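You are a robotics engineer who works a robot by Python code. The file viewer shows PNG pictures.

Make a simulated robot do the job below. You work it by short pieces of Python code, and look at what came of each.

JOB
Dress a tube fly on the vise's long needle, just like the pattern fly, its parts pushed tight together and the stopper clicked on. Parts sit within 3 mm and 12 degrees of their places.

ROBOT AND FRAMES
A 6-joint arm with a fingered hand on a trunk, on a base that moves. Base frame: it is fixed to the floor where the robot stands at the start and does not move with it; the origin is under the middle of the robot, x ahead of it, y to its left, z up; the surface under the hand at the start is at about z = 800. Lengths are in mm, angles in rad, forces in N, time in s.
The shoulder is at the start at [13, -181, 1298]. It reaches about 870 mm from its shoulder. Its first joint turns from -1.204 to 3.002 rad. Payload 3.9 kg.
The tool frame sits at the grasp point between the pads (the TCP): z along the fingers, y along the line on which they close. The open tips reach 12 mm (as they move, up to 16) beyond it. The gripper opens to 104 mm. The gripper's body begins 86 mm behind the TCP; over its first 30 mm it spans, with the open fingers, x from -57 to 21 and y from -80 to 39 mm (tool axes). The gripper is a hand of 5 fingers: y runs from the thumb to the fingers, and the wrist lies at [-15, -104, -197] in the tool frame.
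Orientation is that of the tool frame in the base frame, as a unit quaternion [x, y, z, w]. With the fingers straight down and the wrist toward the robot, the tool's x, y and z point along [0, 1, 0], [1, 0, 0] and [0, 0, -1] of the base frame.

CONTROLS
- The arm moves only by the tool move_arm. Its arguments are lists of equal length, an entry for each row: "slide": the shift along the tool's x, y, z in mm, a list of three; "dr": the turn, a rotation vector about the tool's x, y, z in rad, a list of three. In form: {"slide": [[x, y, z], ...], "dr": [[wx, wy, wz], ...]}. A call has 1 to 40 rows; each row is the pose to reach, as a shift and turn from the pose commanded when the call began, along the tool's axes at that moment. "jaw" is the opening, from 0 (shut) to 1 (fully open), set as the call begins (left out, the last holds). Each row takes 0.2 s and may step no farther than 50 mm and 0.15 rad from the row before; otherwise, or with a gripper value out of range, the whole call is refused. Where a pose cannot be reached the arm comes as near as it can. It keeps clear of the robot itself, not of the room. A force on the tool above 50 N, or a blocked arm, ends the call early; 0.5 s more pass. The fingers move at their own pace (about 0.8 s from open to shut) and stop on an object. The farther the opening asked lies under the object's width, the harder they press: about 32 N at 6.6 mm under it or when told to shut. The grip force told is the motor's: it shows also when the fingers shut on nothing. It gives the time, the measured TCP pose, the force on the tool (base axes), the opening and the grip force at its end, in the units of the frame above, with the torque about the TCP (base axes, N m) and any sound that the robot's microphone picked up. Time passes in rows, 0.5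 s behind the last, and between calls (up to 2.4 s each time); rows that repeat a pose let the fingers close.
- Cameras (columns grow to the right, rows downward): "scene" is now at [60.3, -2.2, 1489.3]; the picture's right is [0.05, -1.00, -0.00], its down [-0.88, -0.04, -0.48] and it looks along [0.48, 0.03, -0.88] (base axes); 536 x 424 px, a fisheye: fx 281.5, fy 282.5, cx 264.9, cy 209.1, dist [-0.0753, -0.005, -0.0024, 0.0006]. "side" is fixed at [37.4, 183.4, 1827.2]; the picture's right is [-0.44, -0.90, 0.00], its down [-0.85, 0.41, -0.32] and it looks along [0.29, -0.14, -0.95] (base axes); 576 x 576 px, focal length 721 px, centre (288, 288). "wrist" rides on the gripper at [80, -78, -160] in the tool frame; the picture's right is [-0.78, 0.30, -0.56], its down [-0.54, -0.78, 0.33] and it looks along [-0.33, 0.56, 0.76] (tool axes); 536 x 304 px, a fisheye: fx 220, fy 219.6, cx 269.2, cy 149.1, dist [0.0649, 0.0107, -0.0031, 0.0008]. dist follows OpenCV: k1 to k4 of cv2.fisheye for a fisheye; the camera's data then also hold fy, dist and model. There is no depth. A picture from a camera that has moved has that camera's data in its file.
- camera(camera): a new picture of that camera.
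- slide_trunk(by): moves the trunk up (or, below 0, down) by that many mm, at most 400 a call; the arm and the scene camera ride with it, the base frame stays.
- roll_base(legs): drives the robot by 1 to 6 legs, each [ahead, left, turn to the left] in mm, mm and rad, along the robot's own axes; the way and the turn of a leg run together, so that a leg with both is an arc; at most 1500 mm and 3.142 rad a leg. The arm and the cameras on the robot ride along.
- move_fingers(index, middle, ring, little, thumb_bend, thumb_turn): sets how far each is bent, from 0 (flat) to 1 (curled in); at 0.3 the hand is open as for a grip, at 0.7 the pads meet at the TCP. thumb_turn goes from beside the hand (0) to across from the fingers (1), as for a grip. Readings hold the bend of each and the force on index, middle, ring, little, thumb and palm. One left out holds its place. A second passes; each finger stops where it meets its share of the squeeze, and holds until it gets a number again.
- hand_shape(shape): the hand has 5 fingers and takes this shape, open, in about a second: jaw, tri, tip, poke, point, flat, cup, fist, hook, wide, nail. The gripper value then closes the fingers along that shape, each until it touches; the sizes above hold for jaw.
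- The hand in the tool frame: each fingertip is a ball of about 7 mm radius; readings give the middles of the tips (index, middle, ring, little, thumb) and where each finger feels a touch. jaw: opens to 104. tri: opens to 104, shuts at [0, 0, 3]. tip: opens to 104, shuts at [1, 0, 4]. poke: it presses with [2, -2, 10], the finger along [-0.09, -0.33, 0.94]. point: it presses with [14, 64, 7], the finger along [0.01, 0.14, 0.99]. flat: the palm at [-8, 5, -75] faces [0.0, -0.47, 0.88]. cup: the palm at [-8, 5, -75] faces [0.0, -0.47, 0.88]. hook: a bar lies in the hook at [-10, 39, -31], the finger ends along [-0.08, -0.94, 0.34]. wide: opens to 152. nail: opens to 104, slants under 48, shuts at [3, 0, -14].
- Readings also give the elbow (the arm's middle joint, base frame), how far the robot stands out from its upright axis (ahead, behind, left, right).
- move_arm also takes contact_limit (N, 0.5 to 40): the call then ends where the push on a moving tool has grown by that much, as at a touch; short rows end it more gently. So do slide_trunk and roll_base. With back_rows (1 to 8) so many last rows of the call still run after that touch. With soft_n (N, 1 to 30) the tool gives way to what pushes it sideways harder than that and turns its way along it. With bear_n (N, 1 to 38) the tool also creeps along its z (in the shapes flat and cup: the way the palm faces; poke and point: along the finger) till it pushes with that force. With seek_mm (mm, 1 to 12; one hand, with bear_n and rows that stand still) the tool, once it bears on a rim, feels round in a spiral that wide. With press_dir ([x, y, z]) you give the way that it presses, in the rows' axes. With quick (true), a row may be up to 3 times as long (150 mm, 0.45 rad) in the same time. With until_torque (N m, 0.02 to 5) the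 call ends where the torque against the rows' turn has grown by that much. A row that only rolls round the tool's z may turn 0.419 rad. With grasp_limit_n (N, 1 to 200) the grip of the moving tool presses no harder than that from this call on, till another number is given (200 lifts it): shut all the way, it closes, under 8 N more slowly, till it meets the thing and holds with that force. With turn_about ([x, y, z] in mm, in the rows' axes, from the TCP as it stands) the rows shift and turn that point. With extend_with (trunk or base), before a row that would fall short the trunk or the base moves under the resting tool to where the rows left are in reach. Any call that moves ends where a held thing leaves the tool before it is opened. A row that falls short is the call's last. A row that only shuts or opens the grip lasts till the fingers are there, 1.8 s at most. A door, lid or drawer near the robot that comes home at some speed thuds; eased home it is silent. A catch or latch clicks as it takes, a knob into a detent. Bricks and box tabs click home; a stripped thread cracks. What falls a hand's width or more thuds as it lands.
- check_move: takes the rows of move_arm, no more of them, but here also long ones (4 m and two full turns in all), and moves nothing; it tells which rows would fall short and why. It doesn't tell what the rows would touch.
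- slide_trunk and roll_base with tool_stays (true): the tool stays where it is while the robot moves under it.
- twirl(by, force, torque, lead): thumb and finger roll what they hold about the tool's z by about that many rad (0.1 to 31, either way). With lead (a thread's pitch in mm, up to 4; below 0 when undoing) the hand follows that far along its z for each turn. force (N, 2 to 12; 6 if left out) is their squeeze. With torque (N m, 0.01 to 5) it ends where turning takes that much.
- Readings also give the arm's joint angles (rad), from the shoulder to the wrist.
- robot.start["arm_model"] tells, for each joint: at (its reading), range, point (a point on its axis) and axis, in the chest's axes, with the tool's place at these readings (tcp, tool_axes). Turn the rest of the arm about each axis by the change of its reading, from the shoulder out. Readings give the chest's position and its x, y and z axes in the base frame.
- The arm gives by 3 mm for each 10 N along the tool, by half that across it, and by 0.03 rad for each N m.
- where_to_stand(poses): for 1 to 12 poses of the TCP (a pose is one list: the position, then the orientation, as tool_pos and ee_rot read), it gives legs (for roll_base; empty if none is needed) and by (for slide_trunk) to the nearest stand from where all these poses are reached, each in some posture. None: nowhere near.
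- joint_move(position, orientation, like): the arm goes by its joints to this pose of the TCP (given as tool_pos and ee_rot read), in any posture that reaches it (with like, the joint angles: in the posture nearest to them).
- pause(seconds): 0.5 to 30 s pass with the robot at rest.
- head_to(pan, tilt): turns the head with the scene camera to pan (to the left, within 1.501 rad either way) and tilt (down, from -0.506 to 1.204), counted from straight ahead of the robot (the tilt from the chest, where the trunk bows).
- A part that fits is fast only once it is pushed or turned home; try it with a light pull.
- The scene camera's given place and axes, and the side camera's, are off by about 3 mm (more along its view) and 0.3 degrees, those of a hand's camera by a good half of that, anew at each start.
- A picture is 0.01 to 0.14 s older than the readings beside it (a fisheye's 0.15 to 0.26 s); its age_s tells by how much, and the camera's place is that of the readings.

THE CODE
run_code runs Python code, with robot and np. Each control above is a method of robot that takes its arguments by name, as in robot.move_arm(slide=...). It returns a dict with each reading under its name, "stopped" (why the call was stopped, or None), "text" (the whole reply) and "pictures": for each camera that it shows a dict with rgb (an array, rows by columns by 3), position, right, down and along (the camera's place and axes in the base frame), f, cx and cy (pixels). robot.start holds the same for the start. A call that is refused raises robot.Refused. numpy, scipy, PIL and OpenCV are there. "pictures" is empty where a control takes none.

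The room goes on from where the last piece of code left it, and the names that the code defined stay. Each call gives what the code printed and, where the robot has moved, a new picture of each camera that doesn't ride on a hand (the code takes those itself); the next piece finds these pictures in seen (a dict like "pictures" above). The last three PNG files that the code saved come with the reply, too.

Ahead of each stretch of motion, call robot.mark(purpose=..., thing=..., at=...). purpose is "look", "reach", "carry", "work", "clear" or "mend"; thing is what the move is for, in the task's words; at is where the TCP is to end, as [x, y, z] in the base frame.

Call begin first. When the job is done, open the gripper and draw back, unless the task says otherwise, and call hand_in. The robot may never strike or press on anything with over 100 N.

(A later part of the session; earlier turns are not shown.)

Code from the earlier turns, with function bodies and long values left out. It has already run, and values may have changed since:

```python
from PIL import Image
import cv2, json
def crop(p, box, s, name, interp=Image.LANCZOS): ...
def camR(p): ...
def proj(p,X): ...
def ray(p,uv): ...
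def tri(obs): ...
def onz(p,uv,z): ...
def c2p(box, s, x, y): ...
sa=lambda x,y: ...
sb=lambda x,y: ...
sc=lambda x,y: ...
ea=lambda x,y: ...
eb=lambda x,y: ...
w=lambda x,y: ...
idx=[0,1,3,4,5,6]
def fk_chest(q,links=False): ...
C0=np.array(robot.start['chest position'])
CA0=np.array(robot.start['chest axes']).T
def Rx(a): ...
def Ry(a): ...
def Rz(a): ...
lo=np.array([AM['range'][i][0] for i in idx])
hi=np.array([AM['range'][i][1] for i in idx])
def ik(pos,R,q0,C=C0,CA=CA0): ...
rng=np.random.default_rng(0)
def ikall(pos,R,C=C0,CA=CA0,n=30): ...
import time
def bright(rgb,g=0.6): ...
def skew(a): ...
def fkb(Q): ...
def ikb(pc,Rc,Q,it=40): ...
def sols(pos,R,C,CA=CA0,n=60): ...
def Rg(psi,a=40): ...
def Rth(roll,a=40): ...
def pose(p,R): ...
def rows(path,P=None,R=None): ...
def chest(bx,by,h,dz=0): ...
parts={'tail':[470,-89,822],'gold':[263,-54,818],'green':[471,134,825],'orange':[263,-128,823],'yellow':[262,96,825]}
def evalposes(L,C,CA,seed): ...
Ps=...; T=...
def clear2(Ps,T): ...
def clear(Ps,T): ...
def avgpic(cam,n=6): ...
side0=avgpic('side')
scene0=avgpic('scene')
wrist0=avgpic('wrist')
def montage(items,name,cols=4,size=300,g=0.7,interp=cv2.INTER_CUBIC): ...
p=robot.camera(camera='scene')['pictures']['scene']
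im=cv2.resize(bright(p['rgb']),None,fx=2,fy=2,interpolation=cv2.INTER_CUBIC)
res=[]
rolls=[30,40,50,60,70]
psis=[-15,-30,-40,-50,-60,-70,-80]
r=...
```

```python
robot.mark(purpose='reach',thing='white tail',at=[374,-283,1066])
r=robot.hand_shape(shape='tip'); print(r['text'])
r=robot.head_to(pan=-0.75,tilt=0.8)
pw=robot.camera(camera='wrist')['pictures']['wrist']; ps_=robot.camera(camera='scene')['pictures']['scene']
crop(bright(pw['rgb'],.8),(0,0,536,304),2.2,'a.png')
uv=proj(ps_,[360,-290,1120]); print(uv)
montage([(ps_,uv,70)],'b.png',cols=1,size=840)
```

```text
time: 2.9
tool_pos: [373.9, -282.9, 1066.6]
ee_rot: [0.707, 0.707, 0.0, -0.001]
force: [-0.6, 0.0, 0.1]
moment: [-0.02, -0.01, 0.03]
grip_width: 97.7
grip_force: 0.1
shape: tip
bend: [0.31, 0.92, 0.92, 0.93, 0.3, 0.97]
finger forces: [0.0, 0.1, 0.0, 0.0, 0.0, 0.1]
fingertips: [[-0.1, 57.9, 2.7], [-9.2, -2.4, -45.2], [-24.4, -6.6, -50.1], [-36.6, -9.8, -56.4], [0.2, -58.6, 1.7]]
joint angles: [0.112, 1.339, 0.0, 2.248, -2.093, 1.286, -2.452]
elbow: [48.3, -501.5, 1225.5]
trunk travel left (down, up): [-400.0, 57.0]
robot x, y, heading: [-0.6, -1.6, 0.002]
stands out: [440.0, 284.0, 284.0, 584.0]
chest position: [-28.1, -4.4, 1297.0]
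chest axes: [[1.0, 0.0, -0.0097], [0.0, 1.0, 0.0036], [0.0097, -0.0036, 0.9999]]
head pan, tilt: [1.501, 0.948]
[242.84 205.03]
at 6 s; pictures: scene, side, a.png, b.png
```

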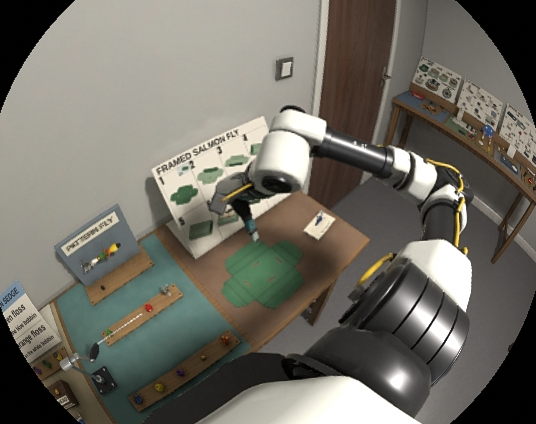

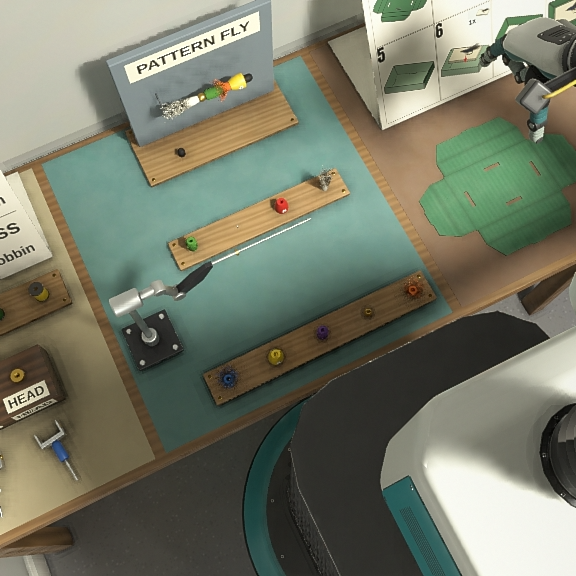

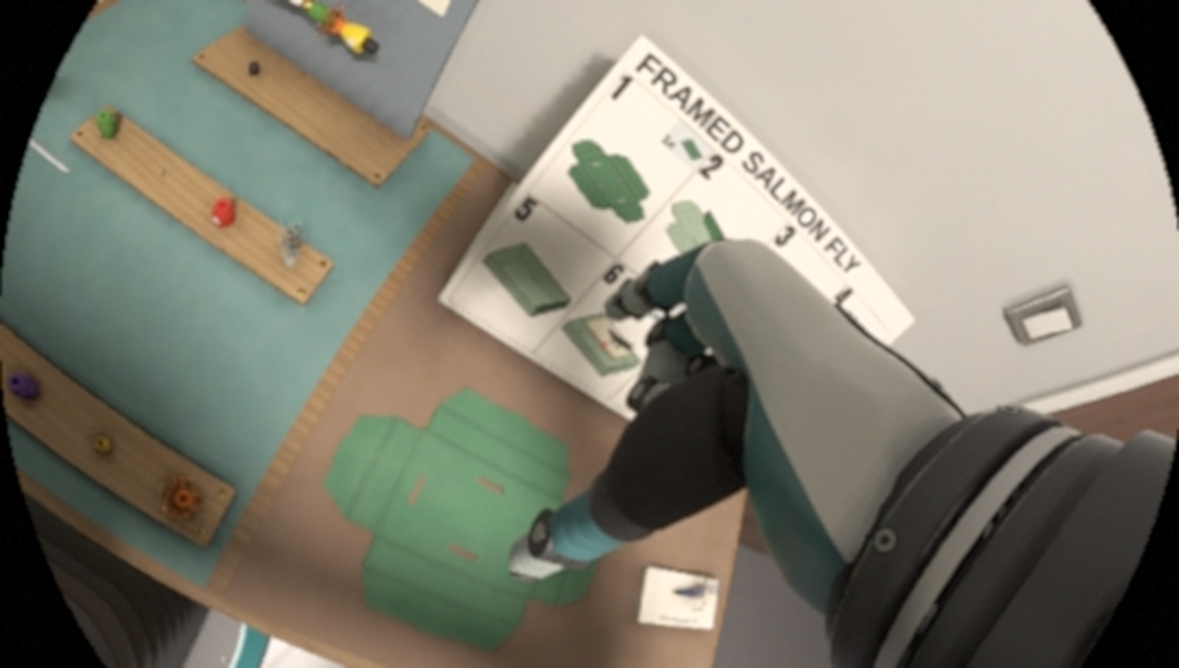

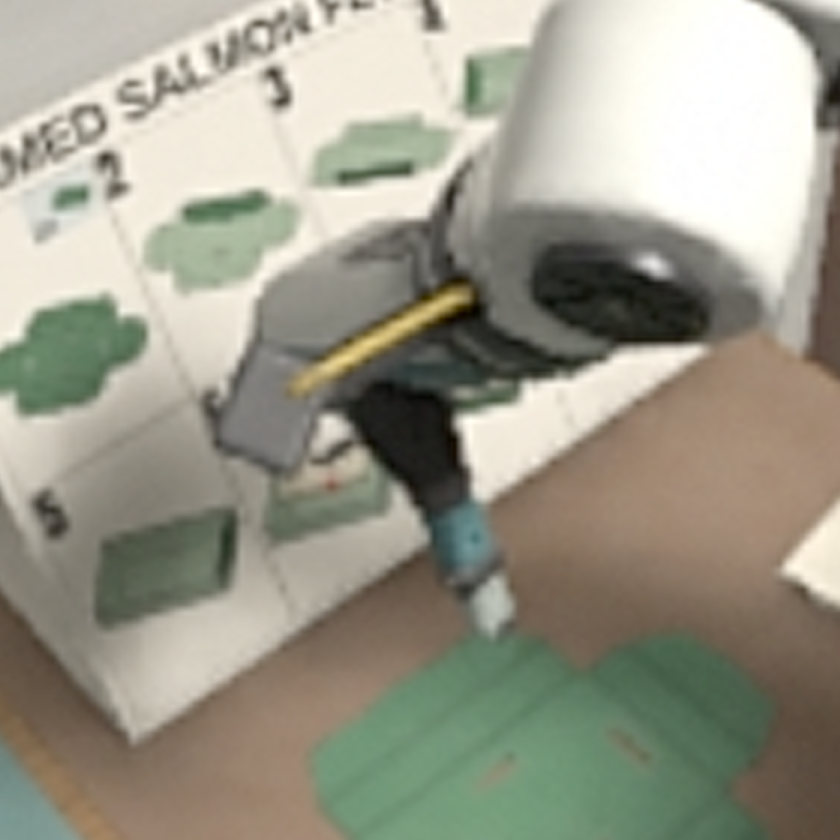

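```python
scene2=ps_; wrist1=pw
BX,BY,BH=-235,330,19
C1,CA1=chest(BX,BY,BH)
def tocur(p,R): # pose as seen from the planned stand, mapped to the present stand
    return Rz(-BH)@(np.array(p)-[BX,BY,0]), Rz(-BH)@R
tests={'tip':([365,-45,987],Rth(55)),'end':([365,90,987],Rth(55)),'tail':([470,-89,822],Rg(-40)),'gold':([263,-54,818],Rg(-60)),'green':([471,134,825],Rg(-40)),'orange':([263,-128,823],Rg(-80)),'yellow':([262,96,825],Rg(-55))}
for k,(p_,R) in tests.items():
    s=[(q.round(2).tolist(),round(float(m),2)) for q,m in sols(p_,R,C1,CA1) if m>0]
    pp,RR=tocur(p_,R)
    print(k,s,robot.where_to_stand(poses=[pose(pp,RR)])['text'].replace('\n',' '))
# stand/azimuth table
for k,p_ in parts.items():
    ps=list(range(10,-111,-10))
    Q,e,m,cl,sv=evalposes([(p_,Rg(x)) for x in ps],C1,CA1,[[0,.5,1.6,0,-.9,.5]]*len(ps))
    print(k)
    for x,q,ee,mm,c,s in zip(ps,Q,e,m,cl,sv): print('  ',x,q,round(ee,1),round(mm,2),round(c),round(s))
```

```text
tip [([-0.09, 0.64, 1.83, 2.05, 1.15, -2.07], 0.68), ([-0.05, 0.51, 1.42, -1.42, -1.0, 1.48], 0.92)] legs: [] by: 0.0
end [([0.09, 0.17, 1.41, -1.69, -1.01, 1.33], 0.57), ([0.05, 0.18, 1.85, 1.71, 1.02, -2.28], 0.58)] legs: [] by: 0.0
tail [([0.53, 0.7, 0.61, 1.09, -0.46, 0.36], 0.58), ([0.87, 0.71, 0.1, 1.41, -0.46, -0.22], 0.07)] legs: [[0.0, -150.0, 0.0]] by: -100.0
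gold [([-0.56, 0.78, 1.62, -0.41, -0.59, 2.53], 0.47)] legs: [] by: 0.0
green [([0.36, 0.55, 0.98, -2.66, 0.5, -2.14], 0.2), ([0.35, 0.32, 1.1, 0.04, -0.57, 1.28], 0.72)] legs: [] by: -100.0
orange [([-0.53, 0.82, 1.57, -0.31, -0.84, 2.69], 0.31)] legs: [] by: 0.0
yellow [([-0.36, 0.34, 1.81, -0.44, -0.79, 1.98], 0.7)] legs: [] by: 0.0
tail
   10 [ 0.75  0.77  0.38  1.52 -1.07 -0.67] 96.3 0.35 189 30
   0 [ 0.75  0.74  0.34  1.57 -1.24 -0.57] 172.8 0.3 184 28
   -10 [ 0.77  0.74  0.28  1.57 -1.05 -0.52] 130.3 0.25 184 24
   -20 [ 0.82  0.74  0.2   1.55 -0.85 -0.48] 75.0 0.16 185 17
   -30 [ 0.9   0.73  0.06  1.53 -0.64 -0.45] 24.5 0.03 187 7
   -40 [ 0.53  0.7   0.61  1.09 -0.46  0.36] 0.0 0.58 170 19
   -50 [ 0.41  0.64  0.76  0.54 -0.39  1.03] 0.0 0.72 156 31
   -60 [ 0.38  0.59  0.77  0.07 -0.41  1.56] 0.0 0.73 144 40
   -70 [ 0.4   0.54  0.75 -0.24 -0.5   1.93] 0.0 0.71 135 46
   -80 [ 0.44  0.5   0.7  -0.43 -0.62  2.17] 0.0 0.66 127 50
   -90 [ 0.52  0.45  0.6  -0.58 -0.74  2.36] 0.0 0.56 120 47
   -100 [ 0.65  0.41  0.4  -0.71 -0.82  2.56] 0.0 0.37 120 32
   -110 [ 0.95  0.38 -0.14 -0.95 -0.76  2.88] 14.2 -0.17 139 14
gold
   10 [-0.1   1.04  1.02  2.17 -0.95 -0.62] 0.0 0.69 226 43
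   0 [-0.3   1.11  1.19  2.32 -0.66 -0.53] 0.0 0.54 235 50
   -10 [-0.46  1.18  1.34  2.44 -0.39 -0.45] 0.0 0.42 242 31
   -20 [-0.61  1.17  1.56  1.81 -0.04  0.29] 0.8 0.54 241 0
   -30 [-0.59  0.93  1.4  -0.22  0.04  2.19] 10.5 0.56 210 7
   -40 [-0.63  1.06  1.34 -1.42 -0.09 -2.65] 0.0 0.35 227 5
   -50 [-0.61  0.87  1.54 -0.49 -0.37  2.61] 0.0 0.39 200 28
   -60 [-0.56  0.78  1.62 -0.41 -0.59  2.53] 0.0 0.47 184 50
   -70 [-0.49  0.69  1.66 -0.4  -0.8   2.51] 0.0 0.5 166 67
   -80 [-0.41  0.6   1.66 -0.42 -0.98  2.51] 0.0 0.5 146 80
   -90 [-0.31  0.51  1.64 -0.46 -1.15  2.53] 0.0 0.47 127 88
   -100 [-0.22  0.44  1.6  -0.5  -1.3   2.57] 0.0 0.43 109 93
   -110 [-0.12  0.38  1.53 -0.54 -1.44  2.63] 0.0 0.37 96 97
green
   10 [ 0.97  0.51  0.19  1.31 -1.01 -0.63] 39.5 0.15 158 18
   0 [ 0.79  0.51  0.46  1.27 -0.85 -0.35] 0.0 0.42 148 8
   -10 [ 0.53  0.49  0.89  1.04 -0.72  0.14] 0.0 0.86 128 41
   -20 [ 0.42  0.44  1.04  0.74 -0.63  0.52] 0.0 0.85 114 49
   -30 [ 0.37  0.38  1.1   0.39 -0.58  0.91] 0.0 0.78 98 55
   -40 [ 0.35  0.32  1.1   0.04 -0.57  1.28] 0.0 0.72 82 58
   -50 [ 0.35  0.27  1.07 -0.26 -0.62  1.62] 0.0 0.67 69 58
   -60 [ 0.38  0.22  1.03 -0.5  -0.7   1.89] 0.0 0.62 58 60
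   -70 [ 0.42  0.17  0.95 -0.68 -0.81  2.12] 0.0 0.57 49 63
   -80 [ 0.49  0.13  0.85 -0.8  -0.92  2.31] 0.0 0.53 46 65
   -90 [ 0.58  0.09  0.7  -0.89 -1.03  2.5 ] 0.0 0.5 51 60
   -100 [ 0.72  0.07  0.46 -0.95 -1.12  2.7 ] 0.0 0.3 66 40
   -110 [ 0.97  0.05 -0.03 -1.01 -1.13  3.  ] 13.2 -0.06 98 25
orange
   10 [ 0.41  0.97  0.31  1.91 -1.37 -0.91] 31.2 0.27 216 17
   0 [-0.04  1.07  0.76  2.27 -1.   -0.7 ] 0.0 0.59 229 29
   -10 [-0.31  1.15  0.99  2.51 -0.69 -0.62] 0.0 0.35 239 41
   -20 [-0.77  1.22  1.52  1.34  0.1   0.82] 29.1 0.39 246 3
   -30 [-0.61  1.02  1.25  0.13  0.2   1.93] 0.0 0.54 222 9
   -40 [-0.63  0.99  1.23 -0.4   0.08  2.55] 42.8 0.45 218 4
   -50 [-0.71  1.13  1.25 -1.36 -0.16 -2.49] 0.0 0.44 237 10
   -60 [-0.68  0.99  1.43 -0.55 -0.4   2.93] 0.0 0.07 218 29
   -70 [-0.61  0.91  1.53 -0.37 -0.63  2.76] 0.0 0.24 206 52
   -80 [-0.53  0.82  1.57 -0.31 -0.84  2.69] 0.0 0.31 191 71
   -90 [-0.42  0.73  1.58 -0.31 -1.03  2.67] 0.0 0.34 174 86
   -100 [-0.31  0.65  1.56 -0.32 -1.21  2.67] 0.0 0.33 157 89
   -110 [-0.2   0.58  1.5  -0.35 -1.36  2.7 ] 0.0 0.31 142 90
yellow
   10 [-0.26  0.92  1.62  1.65 -0.61 -0.02] 0.0 0.89 208 44
   0 [-0.37  0.89  1.73  1.32 -0.44  0.37] 0.0 0.78 204 35
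   -10 [-0.42  0.8   1.79  0.83 -0.38  0.85] 0.0 0.73 187 39
   -20 [-0.44  0.69  1.8   0.38 -0.4   1.26] 0.0 0.71 166 50
   -30 [-0.44  0.59  1.81  0.04 -0.48  1.58] 0.0 0.71 145 58
   -40 [-0.42  0.49  1.81 -0.19 -0.59  1.79] 0.0 0.7 123 61
   -50 [-0.38  0.39  1.82 -0.36 -0.73  1.93] 0.0 0.7 98 65
   -60 [-0.34  0.29  1.8  -0.51 -0.86  2.03] 0.0 0.69 73 70
   -70 [-0.28  0.2   1.77 -0.64 -0.98  2.13] 0.0 0.6 49 76
   -80 [-0.21  0.12  1.72 -0.75 -1.11  2.23] 0.0 0.52 29 82
   -90 [-0.14  0.06  1.66 -0.84 -1.24  2.34] 0.0 0.46 13 89
   -100 [-0.06  0.02  1.58 -0.9  -1.38  2.44] 0.0 0.42 2 96
   -110 [ 0.03 -0.01  1.49 -0.92 -1.51  2.56] 0.0 0.39 -6 102
at 11 s; pictures: scene, side
```

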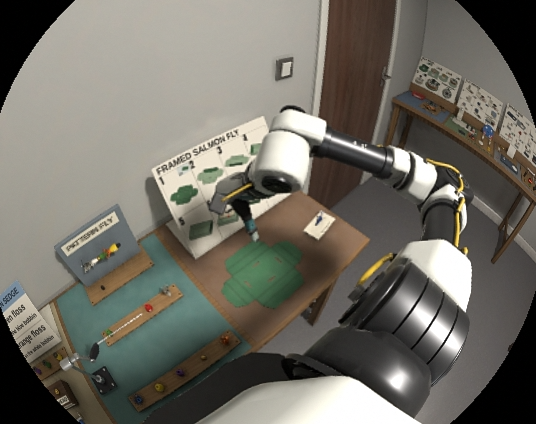

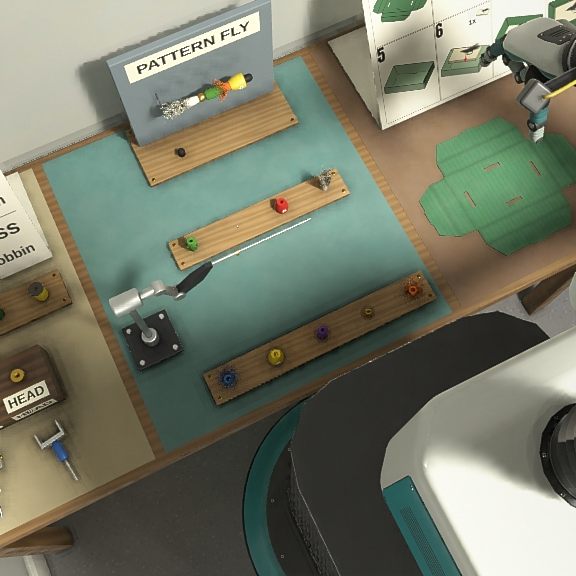

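```python
NX,NZ=365.,987.
OBS=[((NX,-7,NZ),(NX,133,NZ),2),((NX,133,NZ),(NX,185,NZ-42),10),((NX,185,NZ-42),(NX,212,NZ),10),((NX,212,NZ),(NX,268,NZ),17),((NX,255,800),(NX,255,NZ),9)]
def segd(X,a,b):
    a=np.array(a,float);b=np.array(b,float); d=b-a; t=np.clip((X-a)@d/(d@d),0,1); return np.linalg.norm(X-a-t[...,None]*d,axis=-1)
HS=np.array([[80,-78,-160,26],[50,-85,-175,15],[-15,-62,-143,42],[-17,-30,-112,40],[-5,5,-85,28],[-35,5,-85,26],[-40,20,-55,18],[-15,25,-50,20],[8,35,-55,14],[5,-40,-75,20]],float)
def spheres(Q,C,CA):
    T,Rt,Ps,As=fkb(Q)
    sh,el,wr=Ps[:,1],Ps[:,2],Ps[:,4]
    foot=Ps[:,3]+As[:,3]*np.sum((wr-Ps[:,3])*As[:,3],1)[:,None]
    off=(wr-foot)/np.linalg.norm(wr-foot,axis=1)[:,None]
    pts=[sh+(el-sh)*.7,el]+[Ps[:,3]+(foot-Ps[:,3])*t for t in (0,.25,.5,.75,1)]+[wr,wr+off*20,wr-As[:,5]*40,Ps[:,5]]
    rad=[55,55,45,40,36,36,45,50,45,45,46]
    pts+=[T+Rt@h[:3] for h in HS]; rad+=list(HS[:,3])
    return np.stack(pts,1)@CA.T+C,np.array(rad)
def boxd(X,lo_,hi_): return np.linalg.norm(np.maximum(np.maximum(np.array(lo_)-X,X-np.array(hi_)),0),axis=-1)
def roomclear(Q,C,CA,detail=False):
    X,rad=spheres(Q,C,CA)
    d=np.min([segd(X,a,b)-r for a,b,r in OBS],0)
    d=np.minimum(d,boxd(X,[655,-90,800],[720,150,1040]))
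    d=np.minimum(d,boxd(X,[520,-620,800],[720,-215,1080]))
    d=np.minimum(d,boxd(X,[520,330,800],[720,700,1040]))
    d=np.minimum(d,730-X[...,0])
    dt=boxd(X,[195,-700,700],[720,720,800])+np.r_[np.zeros(11),np.full(len(HS),25)]
    d=np.minimum(d,dt)-rad
    return d if detail else d.min(1)
def allsol(L,C,CA,n=14):
    pc=np.repeat([CA.T@(np.array(p_)-C) for p_,_ in L],n,0); Rc=np.repeat([CA.T@R for _,R in L],n,0)
    Q,e,J=ikb(pc,Rc,rng.uniform(lo,hi,(len(pc),6)),it=28)
    T,Rt,Ps,As=fkb(Q)
    m=np.minimum(Q-lo,hi-Q).min(1); cl=clear(Ps,T); sv=np.linalg.svd(J,compute_uv=False)[:,-1]; rc=roomclear(Q,C,CA)
    s=np.where(e<1,np.min([m/.25,cl/30,sv/30,rc/22],0),-9).reshape(len(L),n)
    b=s.argmax(1); return s.max(1),Q.reshape(len(L),n,6)[np.arange(len(L)),b]
t0=time.time(); res=[]
rolls=[-20,10,35,60]; psis=[90,60,40,20,-10,-40,-70,-110,-150]
for bx,by,h in [(bx,by,h) for bx in (-100,-180,-260) for by in (-100,50,200,330) for h in (0,20,40,60,80)]:
    C,CA=chest(bx,by,h)
    L=[([365,y,987],Rth(r)) for r in rolls for y in (-40,90)]
    G=[(parts[k],Rg(ps)) for k in ('tail','green','orange','yellow') for ps in psis]
    s,Q=allsol(L+G,C,CA,n=10)
    th=s[:len(L)].reshape(-1,2).min(1); g=s[len(L):].reshape(4,-1)
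    res.append((min(th.max(),g.max(1).min()),bx,by,h,th.round(1),g.max(1).round(1),[psis[i] for i in g.argmax(1)],Q[2*th.argmax()].round(1),Q[len(L)+len(psis)+g[1].argmax()].round(1)))
res.sort(key=lambda r:-r[0])
for r in res[:25]: print(round(r[0],2),*r[1:])
print(time.time()-t0)
```

```text
0.64 -180 50 60 [0.1 0.2 0.5 0.6] [0.7 1.6 0.9 1.3] [20, 40, 90, -10] [-0.4  0.4  1.7 -1.4 -1.8  1.3] [-0.   0.9  0.7 -1.   0.9  2.3]
0.64 -180 200 40 [-0.3  1.   1.   1. ] [0.9 0.6 1.1 1.5] [-10, 40, 60, 40] [-0.4  0.6  2.  -1.  -1.6  1. ] [ 0.4  0.8  0.8  1.6 -1.2 -0.6]
0.54 -100 330 20 [ 0.3 -0.4  0.6  0.7] [1.3 0.5 0.9 2. ] [-10, 20, 20, 40] [-0.5  0.7  2.2  1.9  1.4 -1.9] [ 0.3  0.7  0.8 -1.4  1.1  2.4]
0.54 -260 -100 60 [0.1 0.7 1.  1. ] [1.8 0.5 1.3 2.1] [-40, 20, 90, 20] [ 0.2  0.3  1.4 -1.2 -1.7  0.8] [ 0.6  0.6  0.2 -1.4  0.6  2.5]
0.5 -180 330 40 [-9.  -9.  -7.2  1. ] [0.6 0.5 0.9 0.7] [-40, 20, -150, -70] [-0.8  0.9  1.7 -1.  -1.7  1.9] [ 0.   1.   0.9  2.1 -0.9 -0.5]
0.46 -180 200 20 [ 0.5 -1.4 -2.  -1.7] [1.8 0.5 1.9 2.2] [-40, 20, -70, 40] [ 0.4  0.1  1.6 -0.7 -1.7 -0.3] [ 0.7  0.4  0.4 -1.7  1.   2.4]
0.43 -180 -100 60 [-0.2  0.4  0.1  0.2] [1.6 1.4 1.6 2.2] [-40, 40, 90, 20] [ 0.2  0.2  1.7 -1.  -1.9  0.4] [ 0.4  0.7  0.5 -1.4  0.8  2.5]
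0.42 -180 -100 40 [ 0.4 -1.  -2.  -1.5] [2.1 0.5 2.1 1.1] [-10, 20, 60, 40] [ 0.6 -0.1  1.3 -1.  -1.9  0. ] [ 0.6  0.3  0.6 -1.9  0.6  2.8]
0.23 -180 50 20 [ 0.2 -1.9 -2.  -2. ] [2.  0.5 2.1 1.3] [-10, 20, 40, 40] [ 0.5 -0.1  1.7  2.2  1.9  2.6] [ 0.8  0.2  0.3 -1.9  0.8  2.5]
0.07 -260 50 40 [ 0.6  0.6 -0.2  0. ] [1.8 0.1 1.7 2.1] [-40, 20, -70, -10] [ 0.3  0.2  1.6 -0.9 -1.6  0.3] [ 0.8  0.5  0.5  1.2 -0.8 -0.3]
0.06 -180 50 40 [ 0.1 -0.8 -1.9 -1.6] [1.8 0.8 1.6 2. ] [-40, 40, 90, 20] [ 0.3  0.2  1.7 -0.7 -2.  -0.1] [ 0.7  0.5  0.3 -1.6  1.1  2.2]
-0.02 -260 200 60 [-9. -9. -9. -0.] [0.5 0.5 0.9 0.2] [-40, 20, -150, -70] [-0.8  0.9  1.7 -0.7 -2.   1.9] [-0.1  1.1  0.7  2.4 -0.8 -0.6]
-0.06 -180 -100 80 [-6.6  0.  -0.3 -0.5] [ 0.3  1.3 -0.1  1.8] [-150, 40, -40, -10] [-0.9  2.1  1.9 -1.9  1.7 -1.2] [-0.3  1.   0.9 -0.5  0.6  2.3]
-0.22 -180 200 60 [-9.  -9.  -9.  -0.2] [0.8 1.  0.6 0.6] [-150, 40, 60, -70] [-0.9  0.8  1.8 -0.9 -2.1  1.8] [-0.3  1.2  0.9  2.6 -0.9 -0.8]
-0.22 -100 200 40 [-0.2 -0.5 -0.4 -0.3] [0.9 2.  1.3 1. ] [20, 40, 90, -40] [-0.6  2.   2.1 -2.2  1.5 -2. ] [-0.   0.8  0.9 -1.2  1.   2.3]
-0.24 -100 200 60 [-9.  -9.  -0.4 -0.2] [ 1.   1.1 -0.2  0.4] [-150, 60, -150, -70] [-1.   0.6  2.  -1.2 -2.1  1.7] [-0.5  1.   0.8 -0.6  1.2  1.9]
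-0.25 -260 50 60 [0.3 0.7 0.7 0.9] [ 0.7 -0.3  1.   2.2] [-10, 20, 60, -40] [-0.2  0.6  1.5 -1.2 -1.8  1.4] [ 0.   0.9  1.   1.7 -0.6  0. ]
-0.27 -100 50 60 [-0.5 -0.3 -0.7 -0.3] [-0.2  1.8  0.2  1. ] [-40, 40, -70, -10] [-0.4  0.4  2.2 -0.9 -2.1  0.5] [-0.4  0.9  1.2 -0.8  0.6  2.4]
-0.41 -100 -100 80 [-9.  -0.7 -0.6 -0.4] [0.  1.3 0.2 1. ] [-40, 60, -70, 20] [-0.3  0.2  2.1  1.3  2.1 -2.4] [-0.4  1.2  1.3  2.5 -0.6 -0.6]
-0.56 -100 50 40 [-0.6 -2.  -2.  -2. ] [1.8 1.6 1.8 1.6] [-40, 40, 90, 40] [ 0.2  0.   1.9 -0.9 -2.  -0.2] [ 0.2  0.6  1.  -1.6  1.   2.6]
-0.65 -100 -100 40 [-0.7 -2.  -2.  -2. ] [2.1 1.4 2.1 0.9] [-10, 40, 60, 20] [ 0.4 -0.1  1.9  2.   2.1  2.7] [ 0.5  0.3  0.7 -1.9  0.9  2.7]
-0.7 -100 330 40 [-9.  -9.  -7.4 -0.7] [0.7 1.4 0.6 0.6] [-10, 40, 20, -70] [-1.   1.2  2.2  2.3  2.2 -1.4] [-0.2  1.1  1.   2.2 -1.1 -0.8]
-0.72 -100 -100 60 [-0.7 -0.8 -1.6 -1.4] [1.6 1.9 1.2 1.7] [-40, 60, 90, 40] [-1.   2.7  1.8 -1.3  1.1 -1.8] [ 0.3  0.7  1.2  1.5 -1.1 -0.3]
-0.75 -260 -100 40 [-9.   0.7 -0.1 -9. ] [ 1.8 -0.7  2.1  2. ] [-40, -40, 40, 40] [ 0.6 -0.1  1.1 -1.2 -1.5  0.4] [ 0.9  0.  -0.  -1.3 -0.5  2.7]
-0.77 -260 -100 80 [-4.6  0.1 -0.3 -0.2] [ 0.5 -0.8  0.9  1.5] [20, -40, 90, -40] [-0.8  1.9  1.7 -2.1  1.7 -1.5] [-0.1  0.7  1.2 -0.2 -1.   2.6]
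16.28705334663391
at 11 s; pictures: none, as the robot has not moved
```

```python
def bsol(L,C,CA,seeds):
    n=len(seeds)
    pc=np.repeat([CA.T@(np.array(p_)-C) for p_,_ in L],n,0); Rc=np.repeat([CA.T@R for _,R in L],n,0)
    Q,e,J=ikb(pc,Rc,np.tile(np.array(seeds,float),(len(L),1)),it=22)
    T,Rt,Ps,As=fkb(Q)
    m=np.minimum(Q-lo,hi-Q).min(1); cl=clear(Ps,T); sv=np.linalg.svd(J,compute_uv=False)[:,-1]; rc=roomclear(Q,C,CA)
    D=np.c_[m/.25,cl/30,sv/30,rc/22]
    s=np.where((e<1)&(Q[:,4]<0),D.min(1),-9).reshape(len(L),n)
    b=s.argmax(1); ar=np.arange(len(L)); return s.max(1),Q.reshape(len(L),n,6)[ar,b],D.reshape(len(L),n,4)[ar,b]
SEEDS=[[-.3,.4,1.8,-1.2,-1.2,1.2],[.3,.7,1.0,1.5,-1,-.4],[-.4,.8,1.6,-.3,-.8,2.3]]
t0=time.time(); res=[]
rolls=[20,35,50,65]; psis=[60,45,30,15,0,-20,-35,-50,-65,-85]
for dz in (0,-80,-160):
 for bx,by,h in [(bx,by,h) for bx in (-80,-120,-160,-200) for by in (150,220,280,340) for h in (15,25,35,45)]:
    C,CA=chest(bx,by,h,dz)
    L=[([365,y,987],Rth(r)) for r in rolls for y in (-40,90)]
    G=[(parts[k],Rg(ps)) for k in ('tail','green','orange','yellow','gold') for ps in psis]
    s,Q,D=bsol(L+G,C,CA,SEEDS)
    th=s[:len(L)].reshape(-1,2).min(1); g=s[len(L):].reshape(5,-1)
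    res.append((min(th.max(),g.max(1).min()),bx,by,h,dz,th.round(1),g.max(1).round(1),[psis[i] for i in g.argmax(1)],g[3,5:9].round(1)))
res.sort(key=lambda r:-r[0])
for r in res[:25]: print(round(r[0],2),*r[1:])
print(time.time()-t0)
```

```text
0.69 -120 280 35 0 [0. 1. 1. 1.] [0.7 0.9 0.7 1.4 1. ] [-35, 45, 60, -65, 60] [-0.   0.5  0.9  1.4]
0.59 -160 220 35 0 [0.1 0.2 0.5 0.8] [1.4 0.6 1.1 1.5 1.4] [0, 45, 60, -35, 60] [ 0.8  1.5  1.2 -0.2]
0.53 -80 340 25 0 [-9.  1.  1.  1.] [0.8 0.5 0.8 1.1 1.3] [-65, 45, 30, -65, 60] [-0.2 -0.3  0.6  1.1]
0.45 -200 220 35 0 [0.8 0.8 1.  1. ] [1.2 0.4 1.  1.9 1.3] [-50, 30, 45, -50, 60] [1.  1.7 1.9 0.6]
0.43 -160 280 35 0 [0.5 1.  1.  1. ] [0.8 0.5 0.4 1.8 1.2] [-65, 30, 45, -65, 60] [-0.1  0.8  1.3  1.8]
0.37 -200 150 45 0 [1. 1. 1. 1.] [0.8 0.4 0.7 1.9 0.7] [-65, 30, 60, -35, 60] [ 1.4  1.9  1.  -0.1]
0.35 -120 340 15 0 [-0.9 -0.3  0.4  0.7] [1.2 0.3 1.1 2.  1.5] [-50, 30, 15, 30, 30] [0.9 1.1 1.6 1.2]
0.29 -160 280 25 0 [-0.1  0.1  0.5  0.8] [1.2 0.3 1.1 2.  1.4] [-50, 30, 30, 45, 45] [0.7 1.4 1.9 0.6]
0.27 -120 280 25 0 [-1.  -0.6 -0.   0.3] [1.2 0.7 1.1 1.7 1.5] [-50, 45, 45, 45, 60] [0.4 1.1 1.6 0.1]
0.27 -80 340 15 0 [-1.6 -0.8 -0.1  0.3] [1.2 0.3 0.9 1.8 1.5] [-50, 45, 30, 45, 30] [0.4 0.6 1.3 1.1]
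0.25 -200 220 45 0 [-9.  1.  1.  1.] [0.8 0.8 0.3 1.8 0.8] [0, 30, 60, -65, 60] [-0.3  1.   1.5  1.8]
0.23 -160 340 35 0 [-9. -9.  1.  1.] [0.7 0.7 0.2 1.2 0.7] [-20, 30, 0, -85, 45] [-0.7 -0.1  0.2  1. ]
0.18 -120 340 25 0 [0.6 1.  1.  1. ] [1.2 0.3 0.2 1.5 1.2] [-20, 30, 30, -65, 45] [0.2 0.2 1.1 1.5]
0.13 -160 340 45 0 [-9.  -9.  -9.   0.5] [0.9 0.9 0.2 0.1 0.4] [-35, 30, 0, -85, 45] [-1.4 -0.9 -0.3 -0.3]
0.08 -80 280 35 0 [0.1 0.5 0.6 0.8] [0.9 1.3 0.9 0.8 0.1] [15, 45, 60, -65, 60] [-0.2  0.2  0.6  0.8]
0.04 -120 220 35 0 [-0.9 -0.7 -0.3  0. ] [1.1 0.7 1.  1.2 0.8] [15, 45, 60, -35, 60] [ 0.7  1.2  0.7 -0.9]
0.03 -200 220 35 -80 [0.9 0.8 1.  1. ] [1.1 0.  0.9 1.1 0.6] [0, 45, 60, -35, -85] [-9.   1.1  1.1  0.7]
0.0 -120 340 35 0 [-9.  -9.   0.8  1. ] [0.8 1.  0.  1.1 0.9] [-35, 30, 0, -85, 60] [-0.8 -0.3  0.   0.8]
-0.0 -160 280 45 0 [-9.  -9.   0.6  0.7] [ 1.   1.4 -0.   0.9  0.4] [-20, 30, 15, -85, 60] [-0.6 -0.4  0.4  0.9]
-0.03 -200 280 35 -80 [-9.  -9.   0.8  1. ] [ 0.8 -0.   0.5  1.5  0.9] [0, 30, 45, -85, 60] [-9.  -9.   0.9  1.1]
-0.05 -200 150 35 0 [-1.  -0.9 -0.5 -0. ] [1.3 0.3 1.3 2.1 1.8] [-35, 30, 60, 0, -65] [ 2.   1.  -0.4 -1.6]
-0.07 -120 280 45 0 [-9.  -9.   0.5  0.6] [ 0.2  1.3  0.5  0.8 -0.1] [-20, 45, 60, -65, -85] [-0.7 -0.5  0.3  0.8]
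-0.08 -120 340 25 -80 [-9. -9.  0.  1.] [ 1.  -0.1  0.7  0.9  0.9] [0, 30, 45, -65, 60] [-9.  -9.  -0.   0.9]
-0.1 -200 340 45 0 [-9.  -9.  -9.   0.8] [ 0.6 -0.1 -0.   0.1  0. ] [-65, 15, 0, -85, 15] [-1.6 -0.9 -0.2 -0.3]
-0.11 -160 150 45 0 [0.3 0.2 0.4 0.7] [ 0.9  1.1 -0.1  1.6  0.7] [-35, 45, -65, -35, -85] [ 1.2  1.6  0.  -1.2]
25.6733181476593
at 11 s; pictures: none, as the robot has not moved
```

```python
def overlay_sph(p,q,C,CA,s=2.4,name='a.png',box=None):
    X,rad=spheres(np.array(q)[None],C,CA); im=cv2.resize(bright(p['rgb']),None,fx=s,fy=s,interpolation=cv2.INTER_CUBIC)
    for x,r_ in zip(X[0],rad):
        d=x-p['position']; d/=np.linalg.norm(d); a=np.cross(d,[0.3,0.2,1]); a/=np.linalg.norm(a); b=np.cross(d,a)
        uv=proj(p,[x+r_*(a*np.cos(t)+b*np.sin(t)) for t in np.linspace(0,2*np.pi,40)])
        cv2.polylines(im,[((uv+.5)*s-.5).astype(np.int32)],True,(255,0,0),1)
    if box: im=im[int(box[1]*s):int(box[3]*s),int(box[0]*s):int(box[2]*s)]
    Image.fromarray(im).save(name)
qn=np.array(r['joint angles'])[idx]
overlay_sph(scene2,qn,C0,CA0,s=3.6,box=(180,80,500,380))
overlay_sph(scene0,qn,C0,CA0,s=5,name='b.png',box=(380,100,536,330))
```

```text
Traceback (most recent call last):
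  File "code19", line 10, in <module>
    qn=np.array(r['joint angles'])[idx]
                ~^^^^^^^^^^^^^^^^
TypeError: tuple indices must be integers or slices, not str
at 11 s; pictures: none, as the robot has not moved
```

```python
qn=np.array([0.112, 1.339, 2.248, -2.093, 1.286, -2.452])
overlay_sph(scene2,qn,C0,CA0,s=3.6,box=(180,80,500,380))
overlay_sph(scene0,qn,C0,CA0,s=4,name='b.png',box=(380,100,536,330))
```

```text
at 11 s; pictures: a.png, b.png
```

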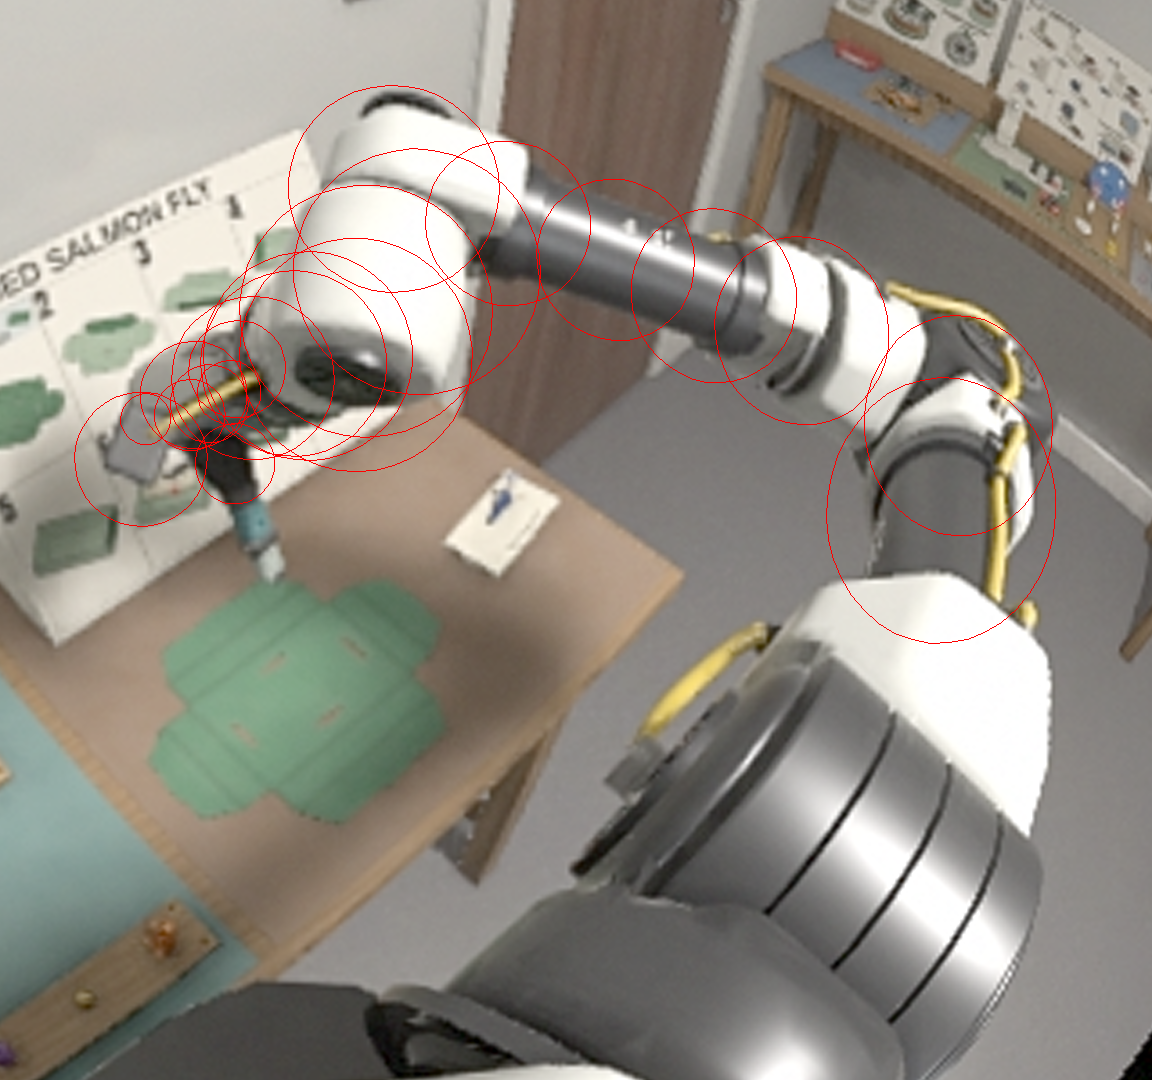

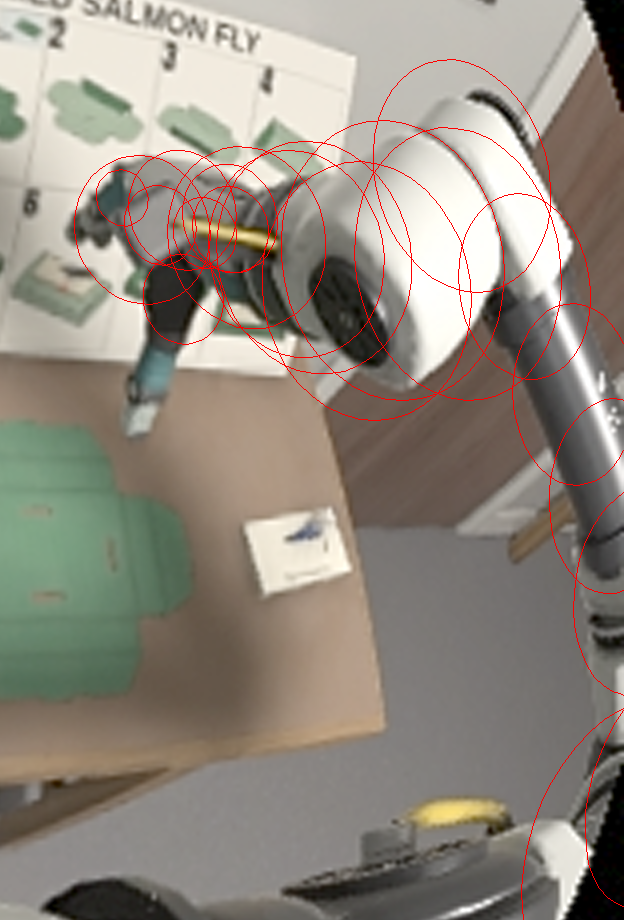

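```python
HS[0]=[83,-83,-167,24]
def spheres(Q,C,CA):
    T,Rt,Ps,As=fkb(Q)
    sh,el,wr=Ps[:,1],Ps[:,2],Ps[:,4]
    foot=Ps[:,3]+As[:,3]*np.sum((wr-Ps[:,3])*As[:,3],1)[:,None]
    off=(wr-foot)/np.linalg.norm(wr-foot,axis=1)[:,None]
    pts=[sh+(el-sh)*.7,el]+[Ps[:,3]+(foot-Ps[:,3])*t for t in (0,.25,.5,.75,1)]+[wr,wr+off*20,wr-As[:,5]*15,Ps[:,5]]
    rad=[50,55,45,35,30,32,44,47,42,42,44]
    pts+=[T+Rt@h[:3] for h in HS]; rad+=list(HS[:,3])
    return np.stack(pts,1)@CA.T+C,np.array(rad)
t0=time.time(); res=[]
rolls=[35,45,55,65]; psis=[60,50,40,30,15,0,-20,-35,-45,-55,-65,-75,-85]
for bx,by,h in [(bx,by,h) for bx in (-90,-110,-130,-150,-170) for by in (210,235,260,285,310,335) for h in (24,28,32,36,40)]:
    C,CA=chest(bx,by,h,0)
    L=[([365,y,987],Rth(r_)) for r_ in rolls for y in (-40,90)]
    G=[(parts[k],Rg(ps)) for k in ('tail','green','orange','yellow','gold') for ps in psis]
    s,Q,D=bsol(L+G,C,CA,SEEDS)
    th=s[:len(L)].reshape(-1,2).min(1); g=s[len(L):].reshape(5,-1)
    yy=np.minimum(g[3,7:11],s[:len(L)].reshape(-1,2)[:,0]).max()
    res.append((min(th.max(),g.max(1).min(),yy),bx,by,h,th.round(1),g.max(1).round(1),[psis[i] for i in g.argmax(1)],g[3,7:11].round(1),D[len(L)+len(psis)+g[1].argmax()].round(1)))
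res.sort(key=lambda r:-r[0])
for x in res[:20]: print(round(x[0],2),*x[1:])
print(time.time()-t0)
```

```text
0.89 -150 260 36 [1. 1. 1. 1.] [1.1 0.9 0.9 1.5 1.3] [0, 40, 50, -55, 60] [0.9 1.2 1.5 1.1] [3.1 6.3 1.2 0.9]
0.83 -150 260 32 [0.6 0.8 1.  1. ] [1.1 0.8 0.9 1.7 1.4] [0, 40, 50, -55, 60] [1.2 1.5 1.7 0.7] [2.8 5.8 1.  0.8]
0.82 -110 285 32 [0.7 0.9 1.  1. ] [1.  0.8 1.  1.1 1.3] [0, 50, 50, -55, 60] [0.6 0.8 1.1 1.1] [2.3 6.  1.1 0.8]
0.79 -170 210 36 [0.3 0.4 0.6 0.8] [1.4 0.8 1.1 1.7 1.4] [0, 40, 60, -45, 60] [ 1.6  1.7  0.7 -0.2] [2.9 5.7 1.  0.8]
0.78 -110 310 32 [1. 1. 1. 1.] [0.9 0.9 0.8 1.2 1.2] [0, 30, 40, -65, 60] [0.  0.6 0.9 1.2] [3.9 7.  1.7 0.9]
0.78 -90 285 32 [0.4 0.6 0.7 0.9] [0.8 1.  1.  0.9 0.9] [-45, 40, 60, -55, 60] [0.4 0.7 0.9 0.9] [3.5 6.7 1.8 1. ]
0.78 -130 310 28 [1. 1. 1. 1.] [1.  0.8 0.8 1.7 1.3] [-55, 40, 30, -65, 50] [0.8 1.1 1.4 1.7] [2.5 5.8 0.8 1. ]
0.77 -90 310 32 [1. 1. 1. 1.] [0.8 1.1 0.8 1.  1.1] [-45, 40, 50, -65, 60] [-0.1  0.4  0.7  1. ] [3.4 6.9 1.6 1.1]
0.77 -170 235 40 [1. 1. 1. 1.] [0.8 1.  0.8 1.7 1. ] [0, 40, 60, -55, 60] [1.  1.3 1.7 1.1] [3.  6.5 1.  1. ]
0.76 -130 235 36 [0.2 0.4 0.6 0.8] [0.8 0.8 1.1 1.3 0.8] [15, 40, 60, -45, 60] [ 1.   1.3  1.  -0.1] [3.5 6.4 1.6 0.8]
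0.76 -150 235 36 [0.6 0.7 0.9 1. ] [1.1 0.8 1.  1.5 1.3] [0, 40, 60, -45, 60] [1.2 1.5 1.2 0.2] [3.2 6.1 1.3 0.8]
0.76 -170 210 40 [1. 1. 1. 1.] [0.8 0.9 1.1 1.6 0.9] [-65, 40, 60, -45, 60] [1.3 1.6 1.2 0.3] [3.3 6.3 1.2 0.9]
0.75 -170 235 36 [0.9 1.  1.  1. ] [1.1 0.8 1.  1.6 1.4] [0, 40, 50, -45, 60] [1.4 1.6 1.6 0.6] [2.5 5.9 0.8 1. ]
0.74 -130 285 32 [1. 1. 1. 1.] [1.  0.8 0.7 1.3 1.3] [0, 40, 50, -65, 60] [0.7 1.  1.3 1.3] [3.  6.2 1.3 0.8]
0.73 -130 285 28 [0.4 0.6 0.8 1. ] [1.  0.7 1.  1.6 1.4] [0, 40, 40, -55, 50] [1.1 1.3 1.6 0.8] [2.7 5.6 1.1 0.7]
0.72 -130 260 36 [1. 1. 1. 1.] [0.7 0.9 0.9 1.3 0.9] [-45, 40, 60, -55, 60] [0.7 1.  1.3 0.9] [3.4 6.6 1.5 0.9]
0.72 -170 285 28 [0.9 1.  1.  1. ] [1.  0.7 0.9 2.  1.3] [-55, 30, 30, -55, 40] [1.3 1.7 2.  1.3] [2.5 5.6 0.8 0.7]
0.71 -110 310 28 [0.9 1.  1.  1. ] [0.9 0.7 0.8 1.5 1.3] [0, 40, 40, -65, 50] [0.6 0.9 1.2 1.5] [2.8 6.  1.3 0.7]
0.7 -170 260 36 [1. 1. 1. 1.] [0.8 0.8 0.7 1.7 1.2] [-65, 30, 40, -55, 60] [1.1 1.4 1.7 1.5] [3.6 6.4 1.4 0.8]
0.7 -130 285 36 [1. 1. 1. 1.] [0.8 1.  0.7 1.4 1.1] [0, 40, 50, -65, 60] [0.4 0.7 1.1 1.4] [3.2 6.7 1.3 1. ]
28.57818841934204
at 11 s; pictures: none, as the robot has not moved
```

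```python
BX,BY,BH=-145,262,35
C1,CA1=chest(BX,BY,BH)
pw1=np.array([420,-170,1000.]); Rw1=Rg(0)
pp,RR=tocur(pw1,Rw1)
s=sols(pp,RR,C0); print(pp,s)
qt=[q for q,m in s if q[4]<0 and m>0][0]
Qp=np.array([qn+(qt-qn)*t for t in np.linspace(0,1,13)])
T,Rt,Ps,As=fkb(Qp)
for t_,c,cl in zip(T@CA0.T+C0,roomclear(Qp,C0,CA0),clear(Ps,T)): print(t_,round(c),round(cl))
def legto(p0,p1):
    th=p1[2]-p0[2]; d=Rz(-np.degrees(p0[2]))[:2,:2]@(np.array(p1[:2])-p0[:2])
    if abs(th)<1e-6: return [d[0],d[1],0.]
    c=1/np.tan(th/2); v=th/2*np.array([[c,1],[-1,c]])@d; return [float(v[0]),float(v[1]),float(th)]
b0=np.array([-0.6,-1.6,0.002]); bm=np.array([-60,50,0.002]); b1=np.array([BX,BY,np.radians(BH)])
legs=[legto(b0,bm),legto(bm,b1)]; print(legs)
for t in np.linspace(0,1,9):
    th=legs[1][2]*t+1e-9; v=np.array(legs[1][:2])*t
    d=np.array([[np.sin(th),-(1-np.cos(th))],[1-np.cos(th),np.sin(th)]])@v/th
    C,CA=chest(bm[0]+d[0],bm[1]+d[1],np.degrees(th))
    print(C+CA@fkb(qt[None])[0][0],roomclear(qt[None],C,CA))
```

```text
[ 215.04 -677.94 1000.  ] []
Traceback (most recent call last):
  File "code22", line 7, in <module>
    qt=[q for q,m in s if q[4]<0 and m>0][0]
       ~~~~~~~~~~~~~~~~~~~~~~~~~~~~~~~~~~^^^
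IndexError: list index out of range
at 11 s; pictures: none, as the robot has not moved
```

```python
for ps in [15,0,-20,-35,-45,-55,-65]:
    L=[([470,-89,z],Rg(ps)) for z in (822,860,900)]+[([440,-110,940],Rg(ps)),([400,-130,960],Rg(ps))]
    s,Q,D=bsol(L,C1,CA1,SEEDS)
    print(ps)
    for a_,q,d in zip(s,Q,D): print('   ',round(a_,1),q,d.round(1))
```

```text
15
    -9.0 [ 0.48  0.9  -0.26 -1.1   1.47  1.87] [-1.2  6.8  0.2  2.1]
    0.4 [ 0.12  1.12  0.52  2.22 -1.18 -0.75] [2.  7.8 0.4 1.2]
    0.8 [-0.2   1.28  0.78  2.52 -1.05 -0.68] [1.4 8.3 0.8 1.2]
    -0.7 [-1.34  1.76  0.7  -2.4  -1.19 -1.16] [-0.7  8.6  0.3  1.6]
    -9.0 [-0.83  1.17  1.77 -0.61 -0.08  2.29] [1.3 8.  0.2 0.6]
0
    1.1 [-0.23  1.13  0.8   2.52 -0.76 -0.65] [1.4 7.9 1.1 1.7]
    0.2 [-0.46  1.29  0.94  2.8  -0.68 -0.69] [0.2 8.4 1.1 1.7]
    -0.4 [-0.77  1.51  0.97 -2.96 -0.69 -0.89] [-0.4  8.7  0.6  1.7]
    -9.0 [-0.91  1.3   1.54 -0.31  0.01  2.37] [1.  8.4 0.3 0.5]
    -9.0 [-0.73  1.15  1.72 -1.66 -0.09 -2.74] [1.1 7.9 0.1 0.9]
-20
    -1.1 [-0.6   1.27  1.11  3.13 -0.25 -0.76] [-1.1  8.3  0.7  2.1]
    0.6 [-0.88  1.47  1.1  -2.45 -0.37 -1.18] [1.1 8.7 0.6 2.7]
    -9.0 [-1.16  1.61  1.14 -1.92 -0.54 -1.49] [-0.   8.7  1.3  3.2]
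    -9.0 [-0.84  1.33  1.45 -1.95 -0.2  -1.85] [1.2 8.5 0.5 1.4]
    -9.0 [-1.07  1.36  1.83 -1.28 -0.56 -2.7 ] [0.3 7.4 1.1 1.4]
-35
    0.5 [-0.7   1.24  1.12 -2.09 -0.13 -1.64] [1.8 8.3 0.5 2.1]
    -9.0 [-1.18  1.56  1.22 -1.39 -0.44 -1.88] [-0.1  8.7  0.6  2.7]
    -9.0 [-0.81  1.31  1.34 -1.55 -0.16 -2.08] [1.3 8.4 0.7 0.9]
    -9.0 [-0.89  1.22  1.73 -1.1  -0.31 -2.76] [1.  8.2 0.7 0.9]
    -9.0 [-1.16  1.47  1.94 -1.01 -0.75 -2.74] [-0.   6.8  0.5  0.9]
-45
    0.2 [-0.71  1.07  1.25 -0.83 -0.26 -2.96] [0.2 7.6 0.5 1.5]
    -9.0 [-1.18  1.51  1.36 -0.9  -0.5  -2.3 ] [-0.1  8.7  0.4  2.1]
    -9.0 [-1.23  1.64  1.49 -1.1  -0.54 -2.  ] [-0.3  8.7  0.5  0.6]
    -9.0 [-1.01  1.34  1.75 -0.81 -0.6  -2.75] [0.6 8.5 0.9 0.2]
    -9.0 [-1.27  1.58  1.98 -0.75 -0.92 -2.68] [-0.5  6.7  0.1  1.3]
-55
    0.3 [-0.66  0.99  1.4  -0.42 -0.51  2.93] [0.3 7.3 1.4 1. ]
    0.3 [-1.02  1.35  1.51 -0.46 -0.61 -2.85] [0.5 8.5 0.3 2. ]
    -9.0 [-1.06  1.44  1.63 -0.5  -0.6  -2.73] [0.4 8.6 0.7 0.2]
    -9.0 [-1.19  1.57  1.87 -0.45 -0.83 -2.71] [-0.2  8.4  0.1  0.5]
    -9.0 [-0.9   1.    2.05 -0.45 -0.87  2.84] [0.6 6.5 0.2 1.4]
-65
    0.8 [-0.59  0.92  1.47 -0.29 -0.73  2.81] [0.8 6.9 2.1 0.8]
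    -0.2 [-0.8   1.16  1.61 -0.21 -0.8   3.05] [-0.2  8.   1.1  1.1]
    -9.0 [-0.76  1.16  1.75 -0.12 -0.86  2.94] [ 0.3  8.   0.3 -0.5]
    -9.0 [-0.8   1.09  1.97 -0.09 -0.96  2.84] [0.7 7.7 0.3 0.5]
    -9.0 [-1.26  1.47  2.05 -0.31 -1.22 -2.75] [-0.4  6.9  0.6  2.2]
at 11 s; pictures: none, as the robot has not moved
```

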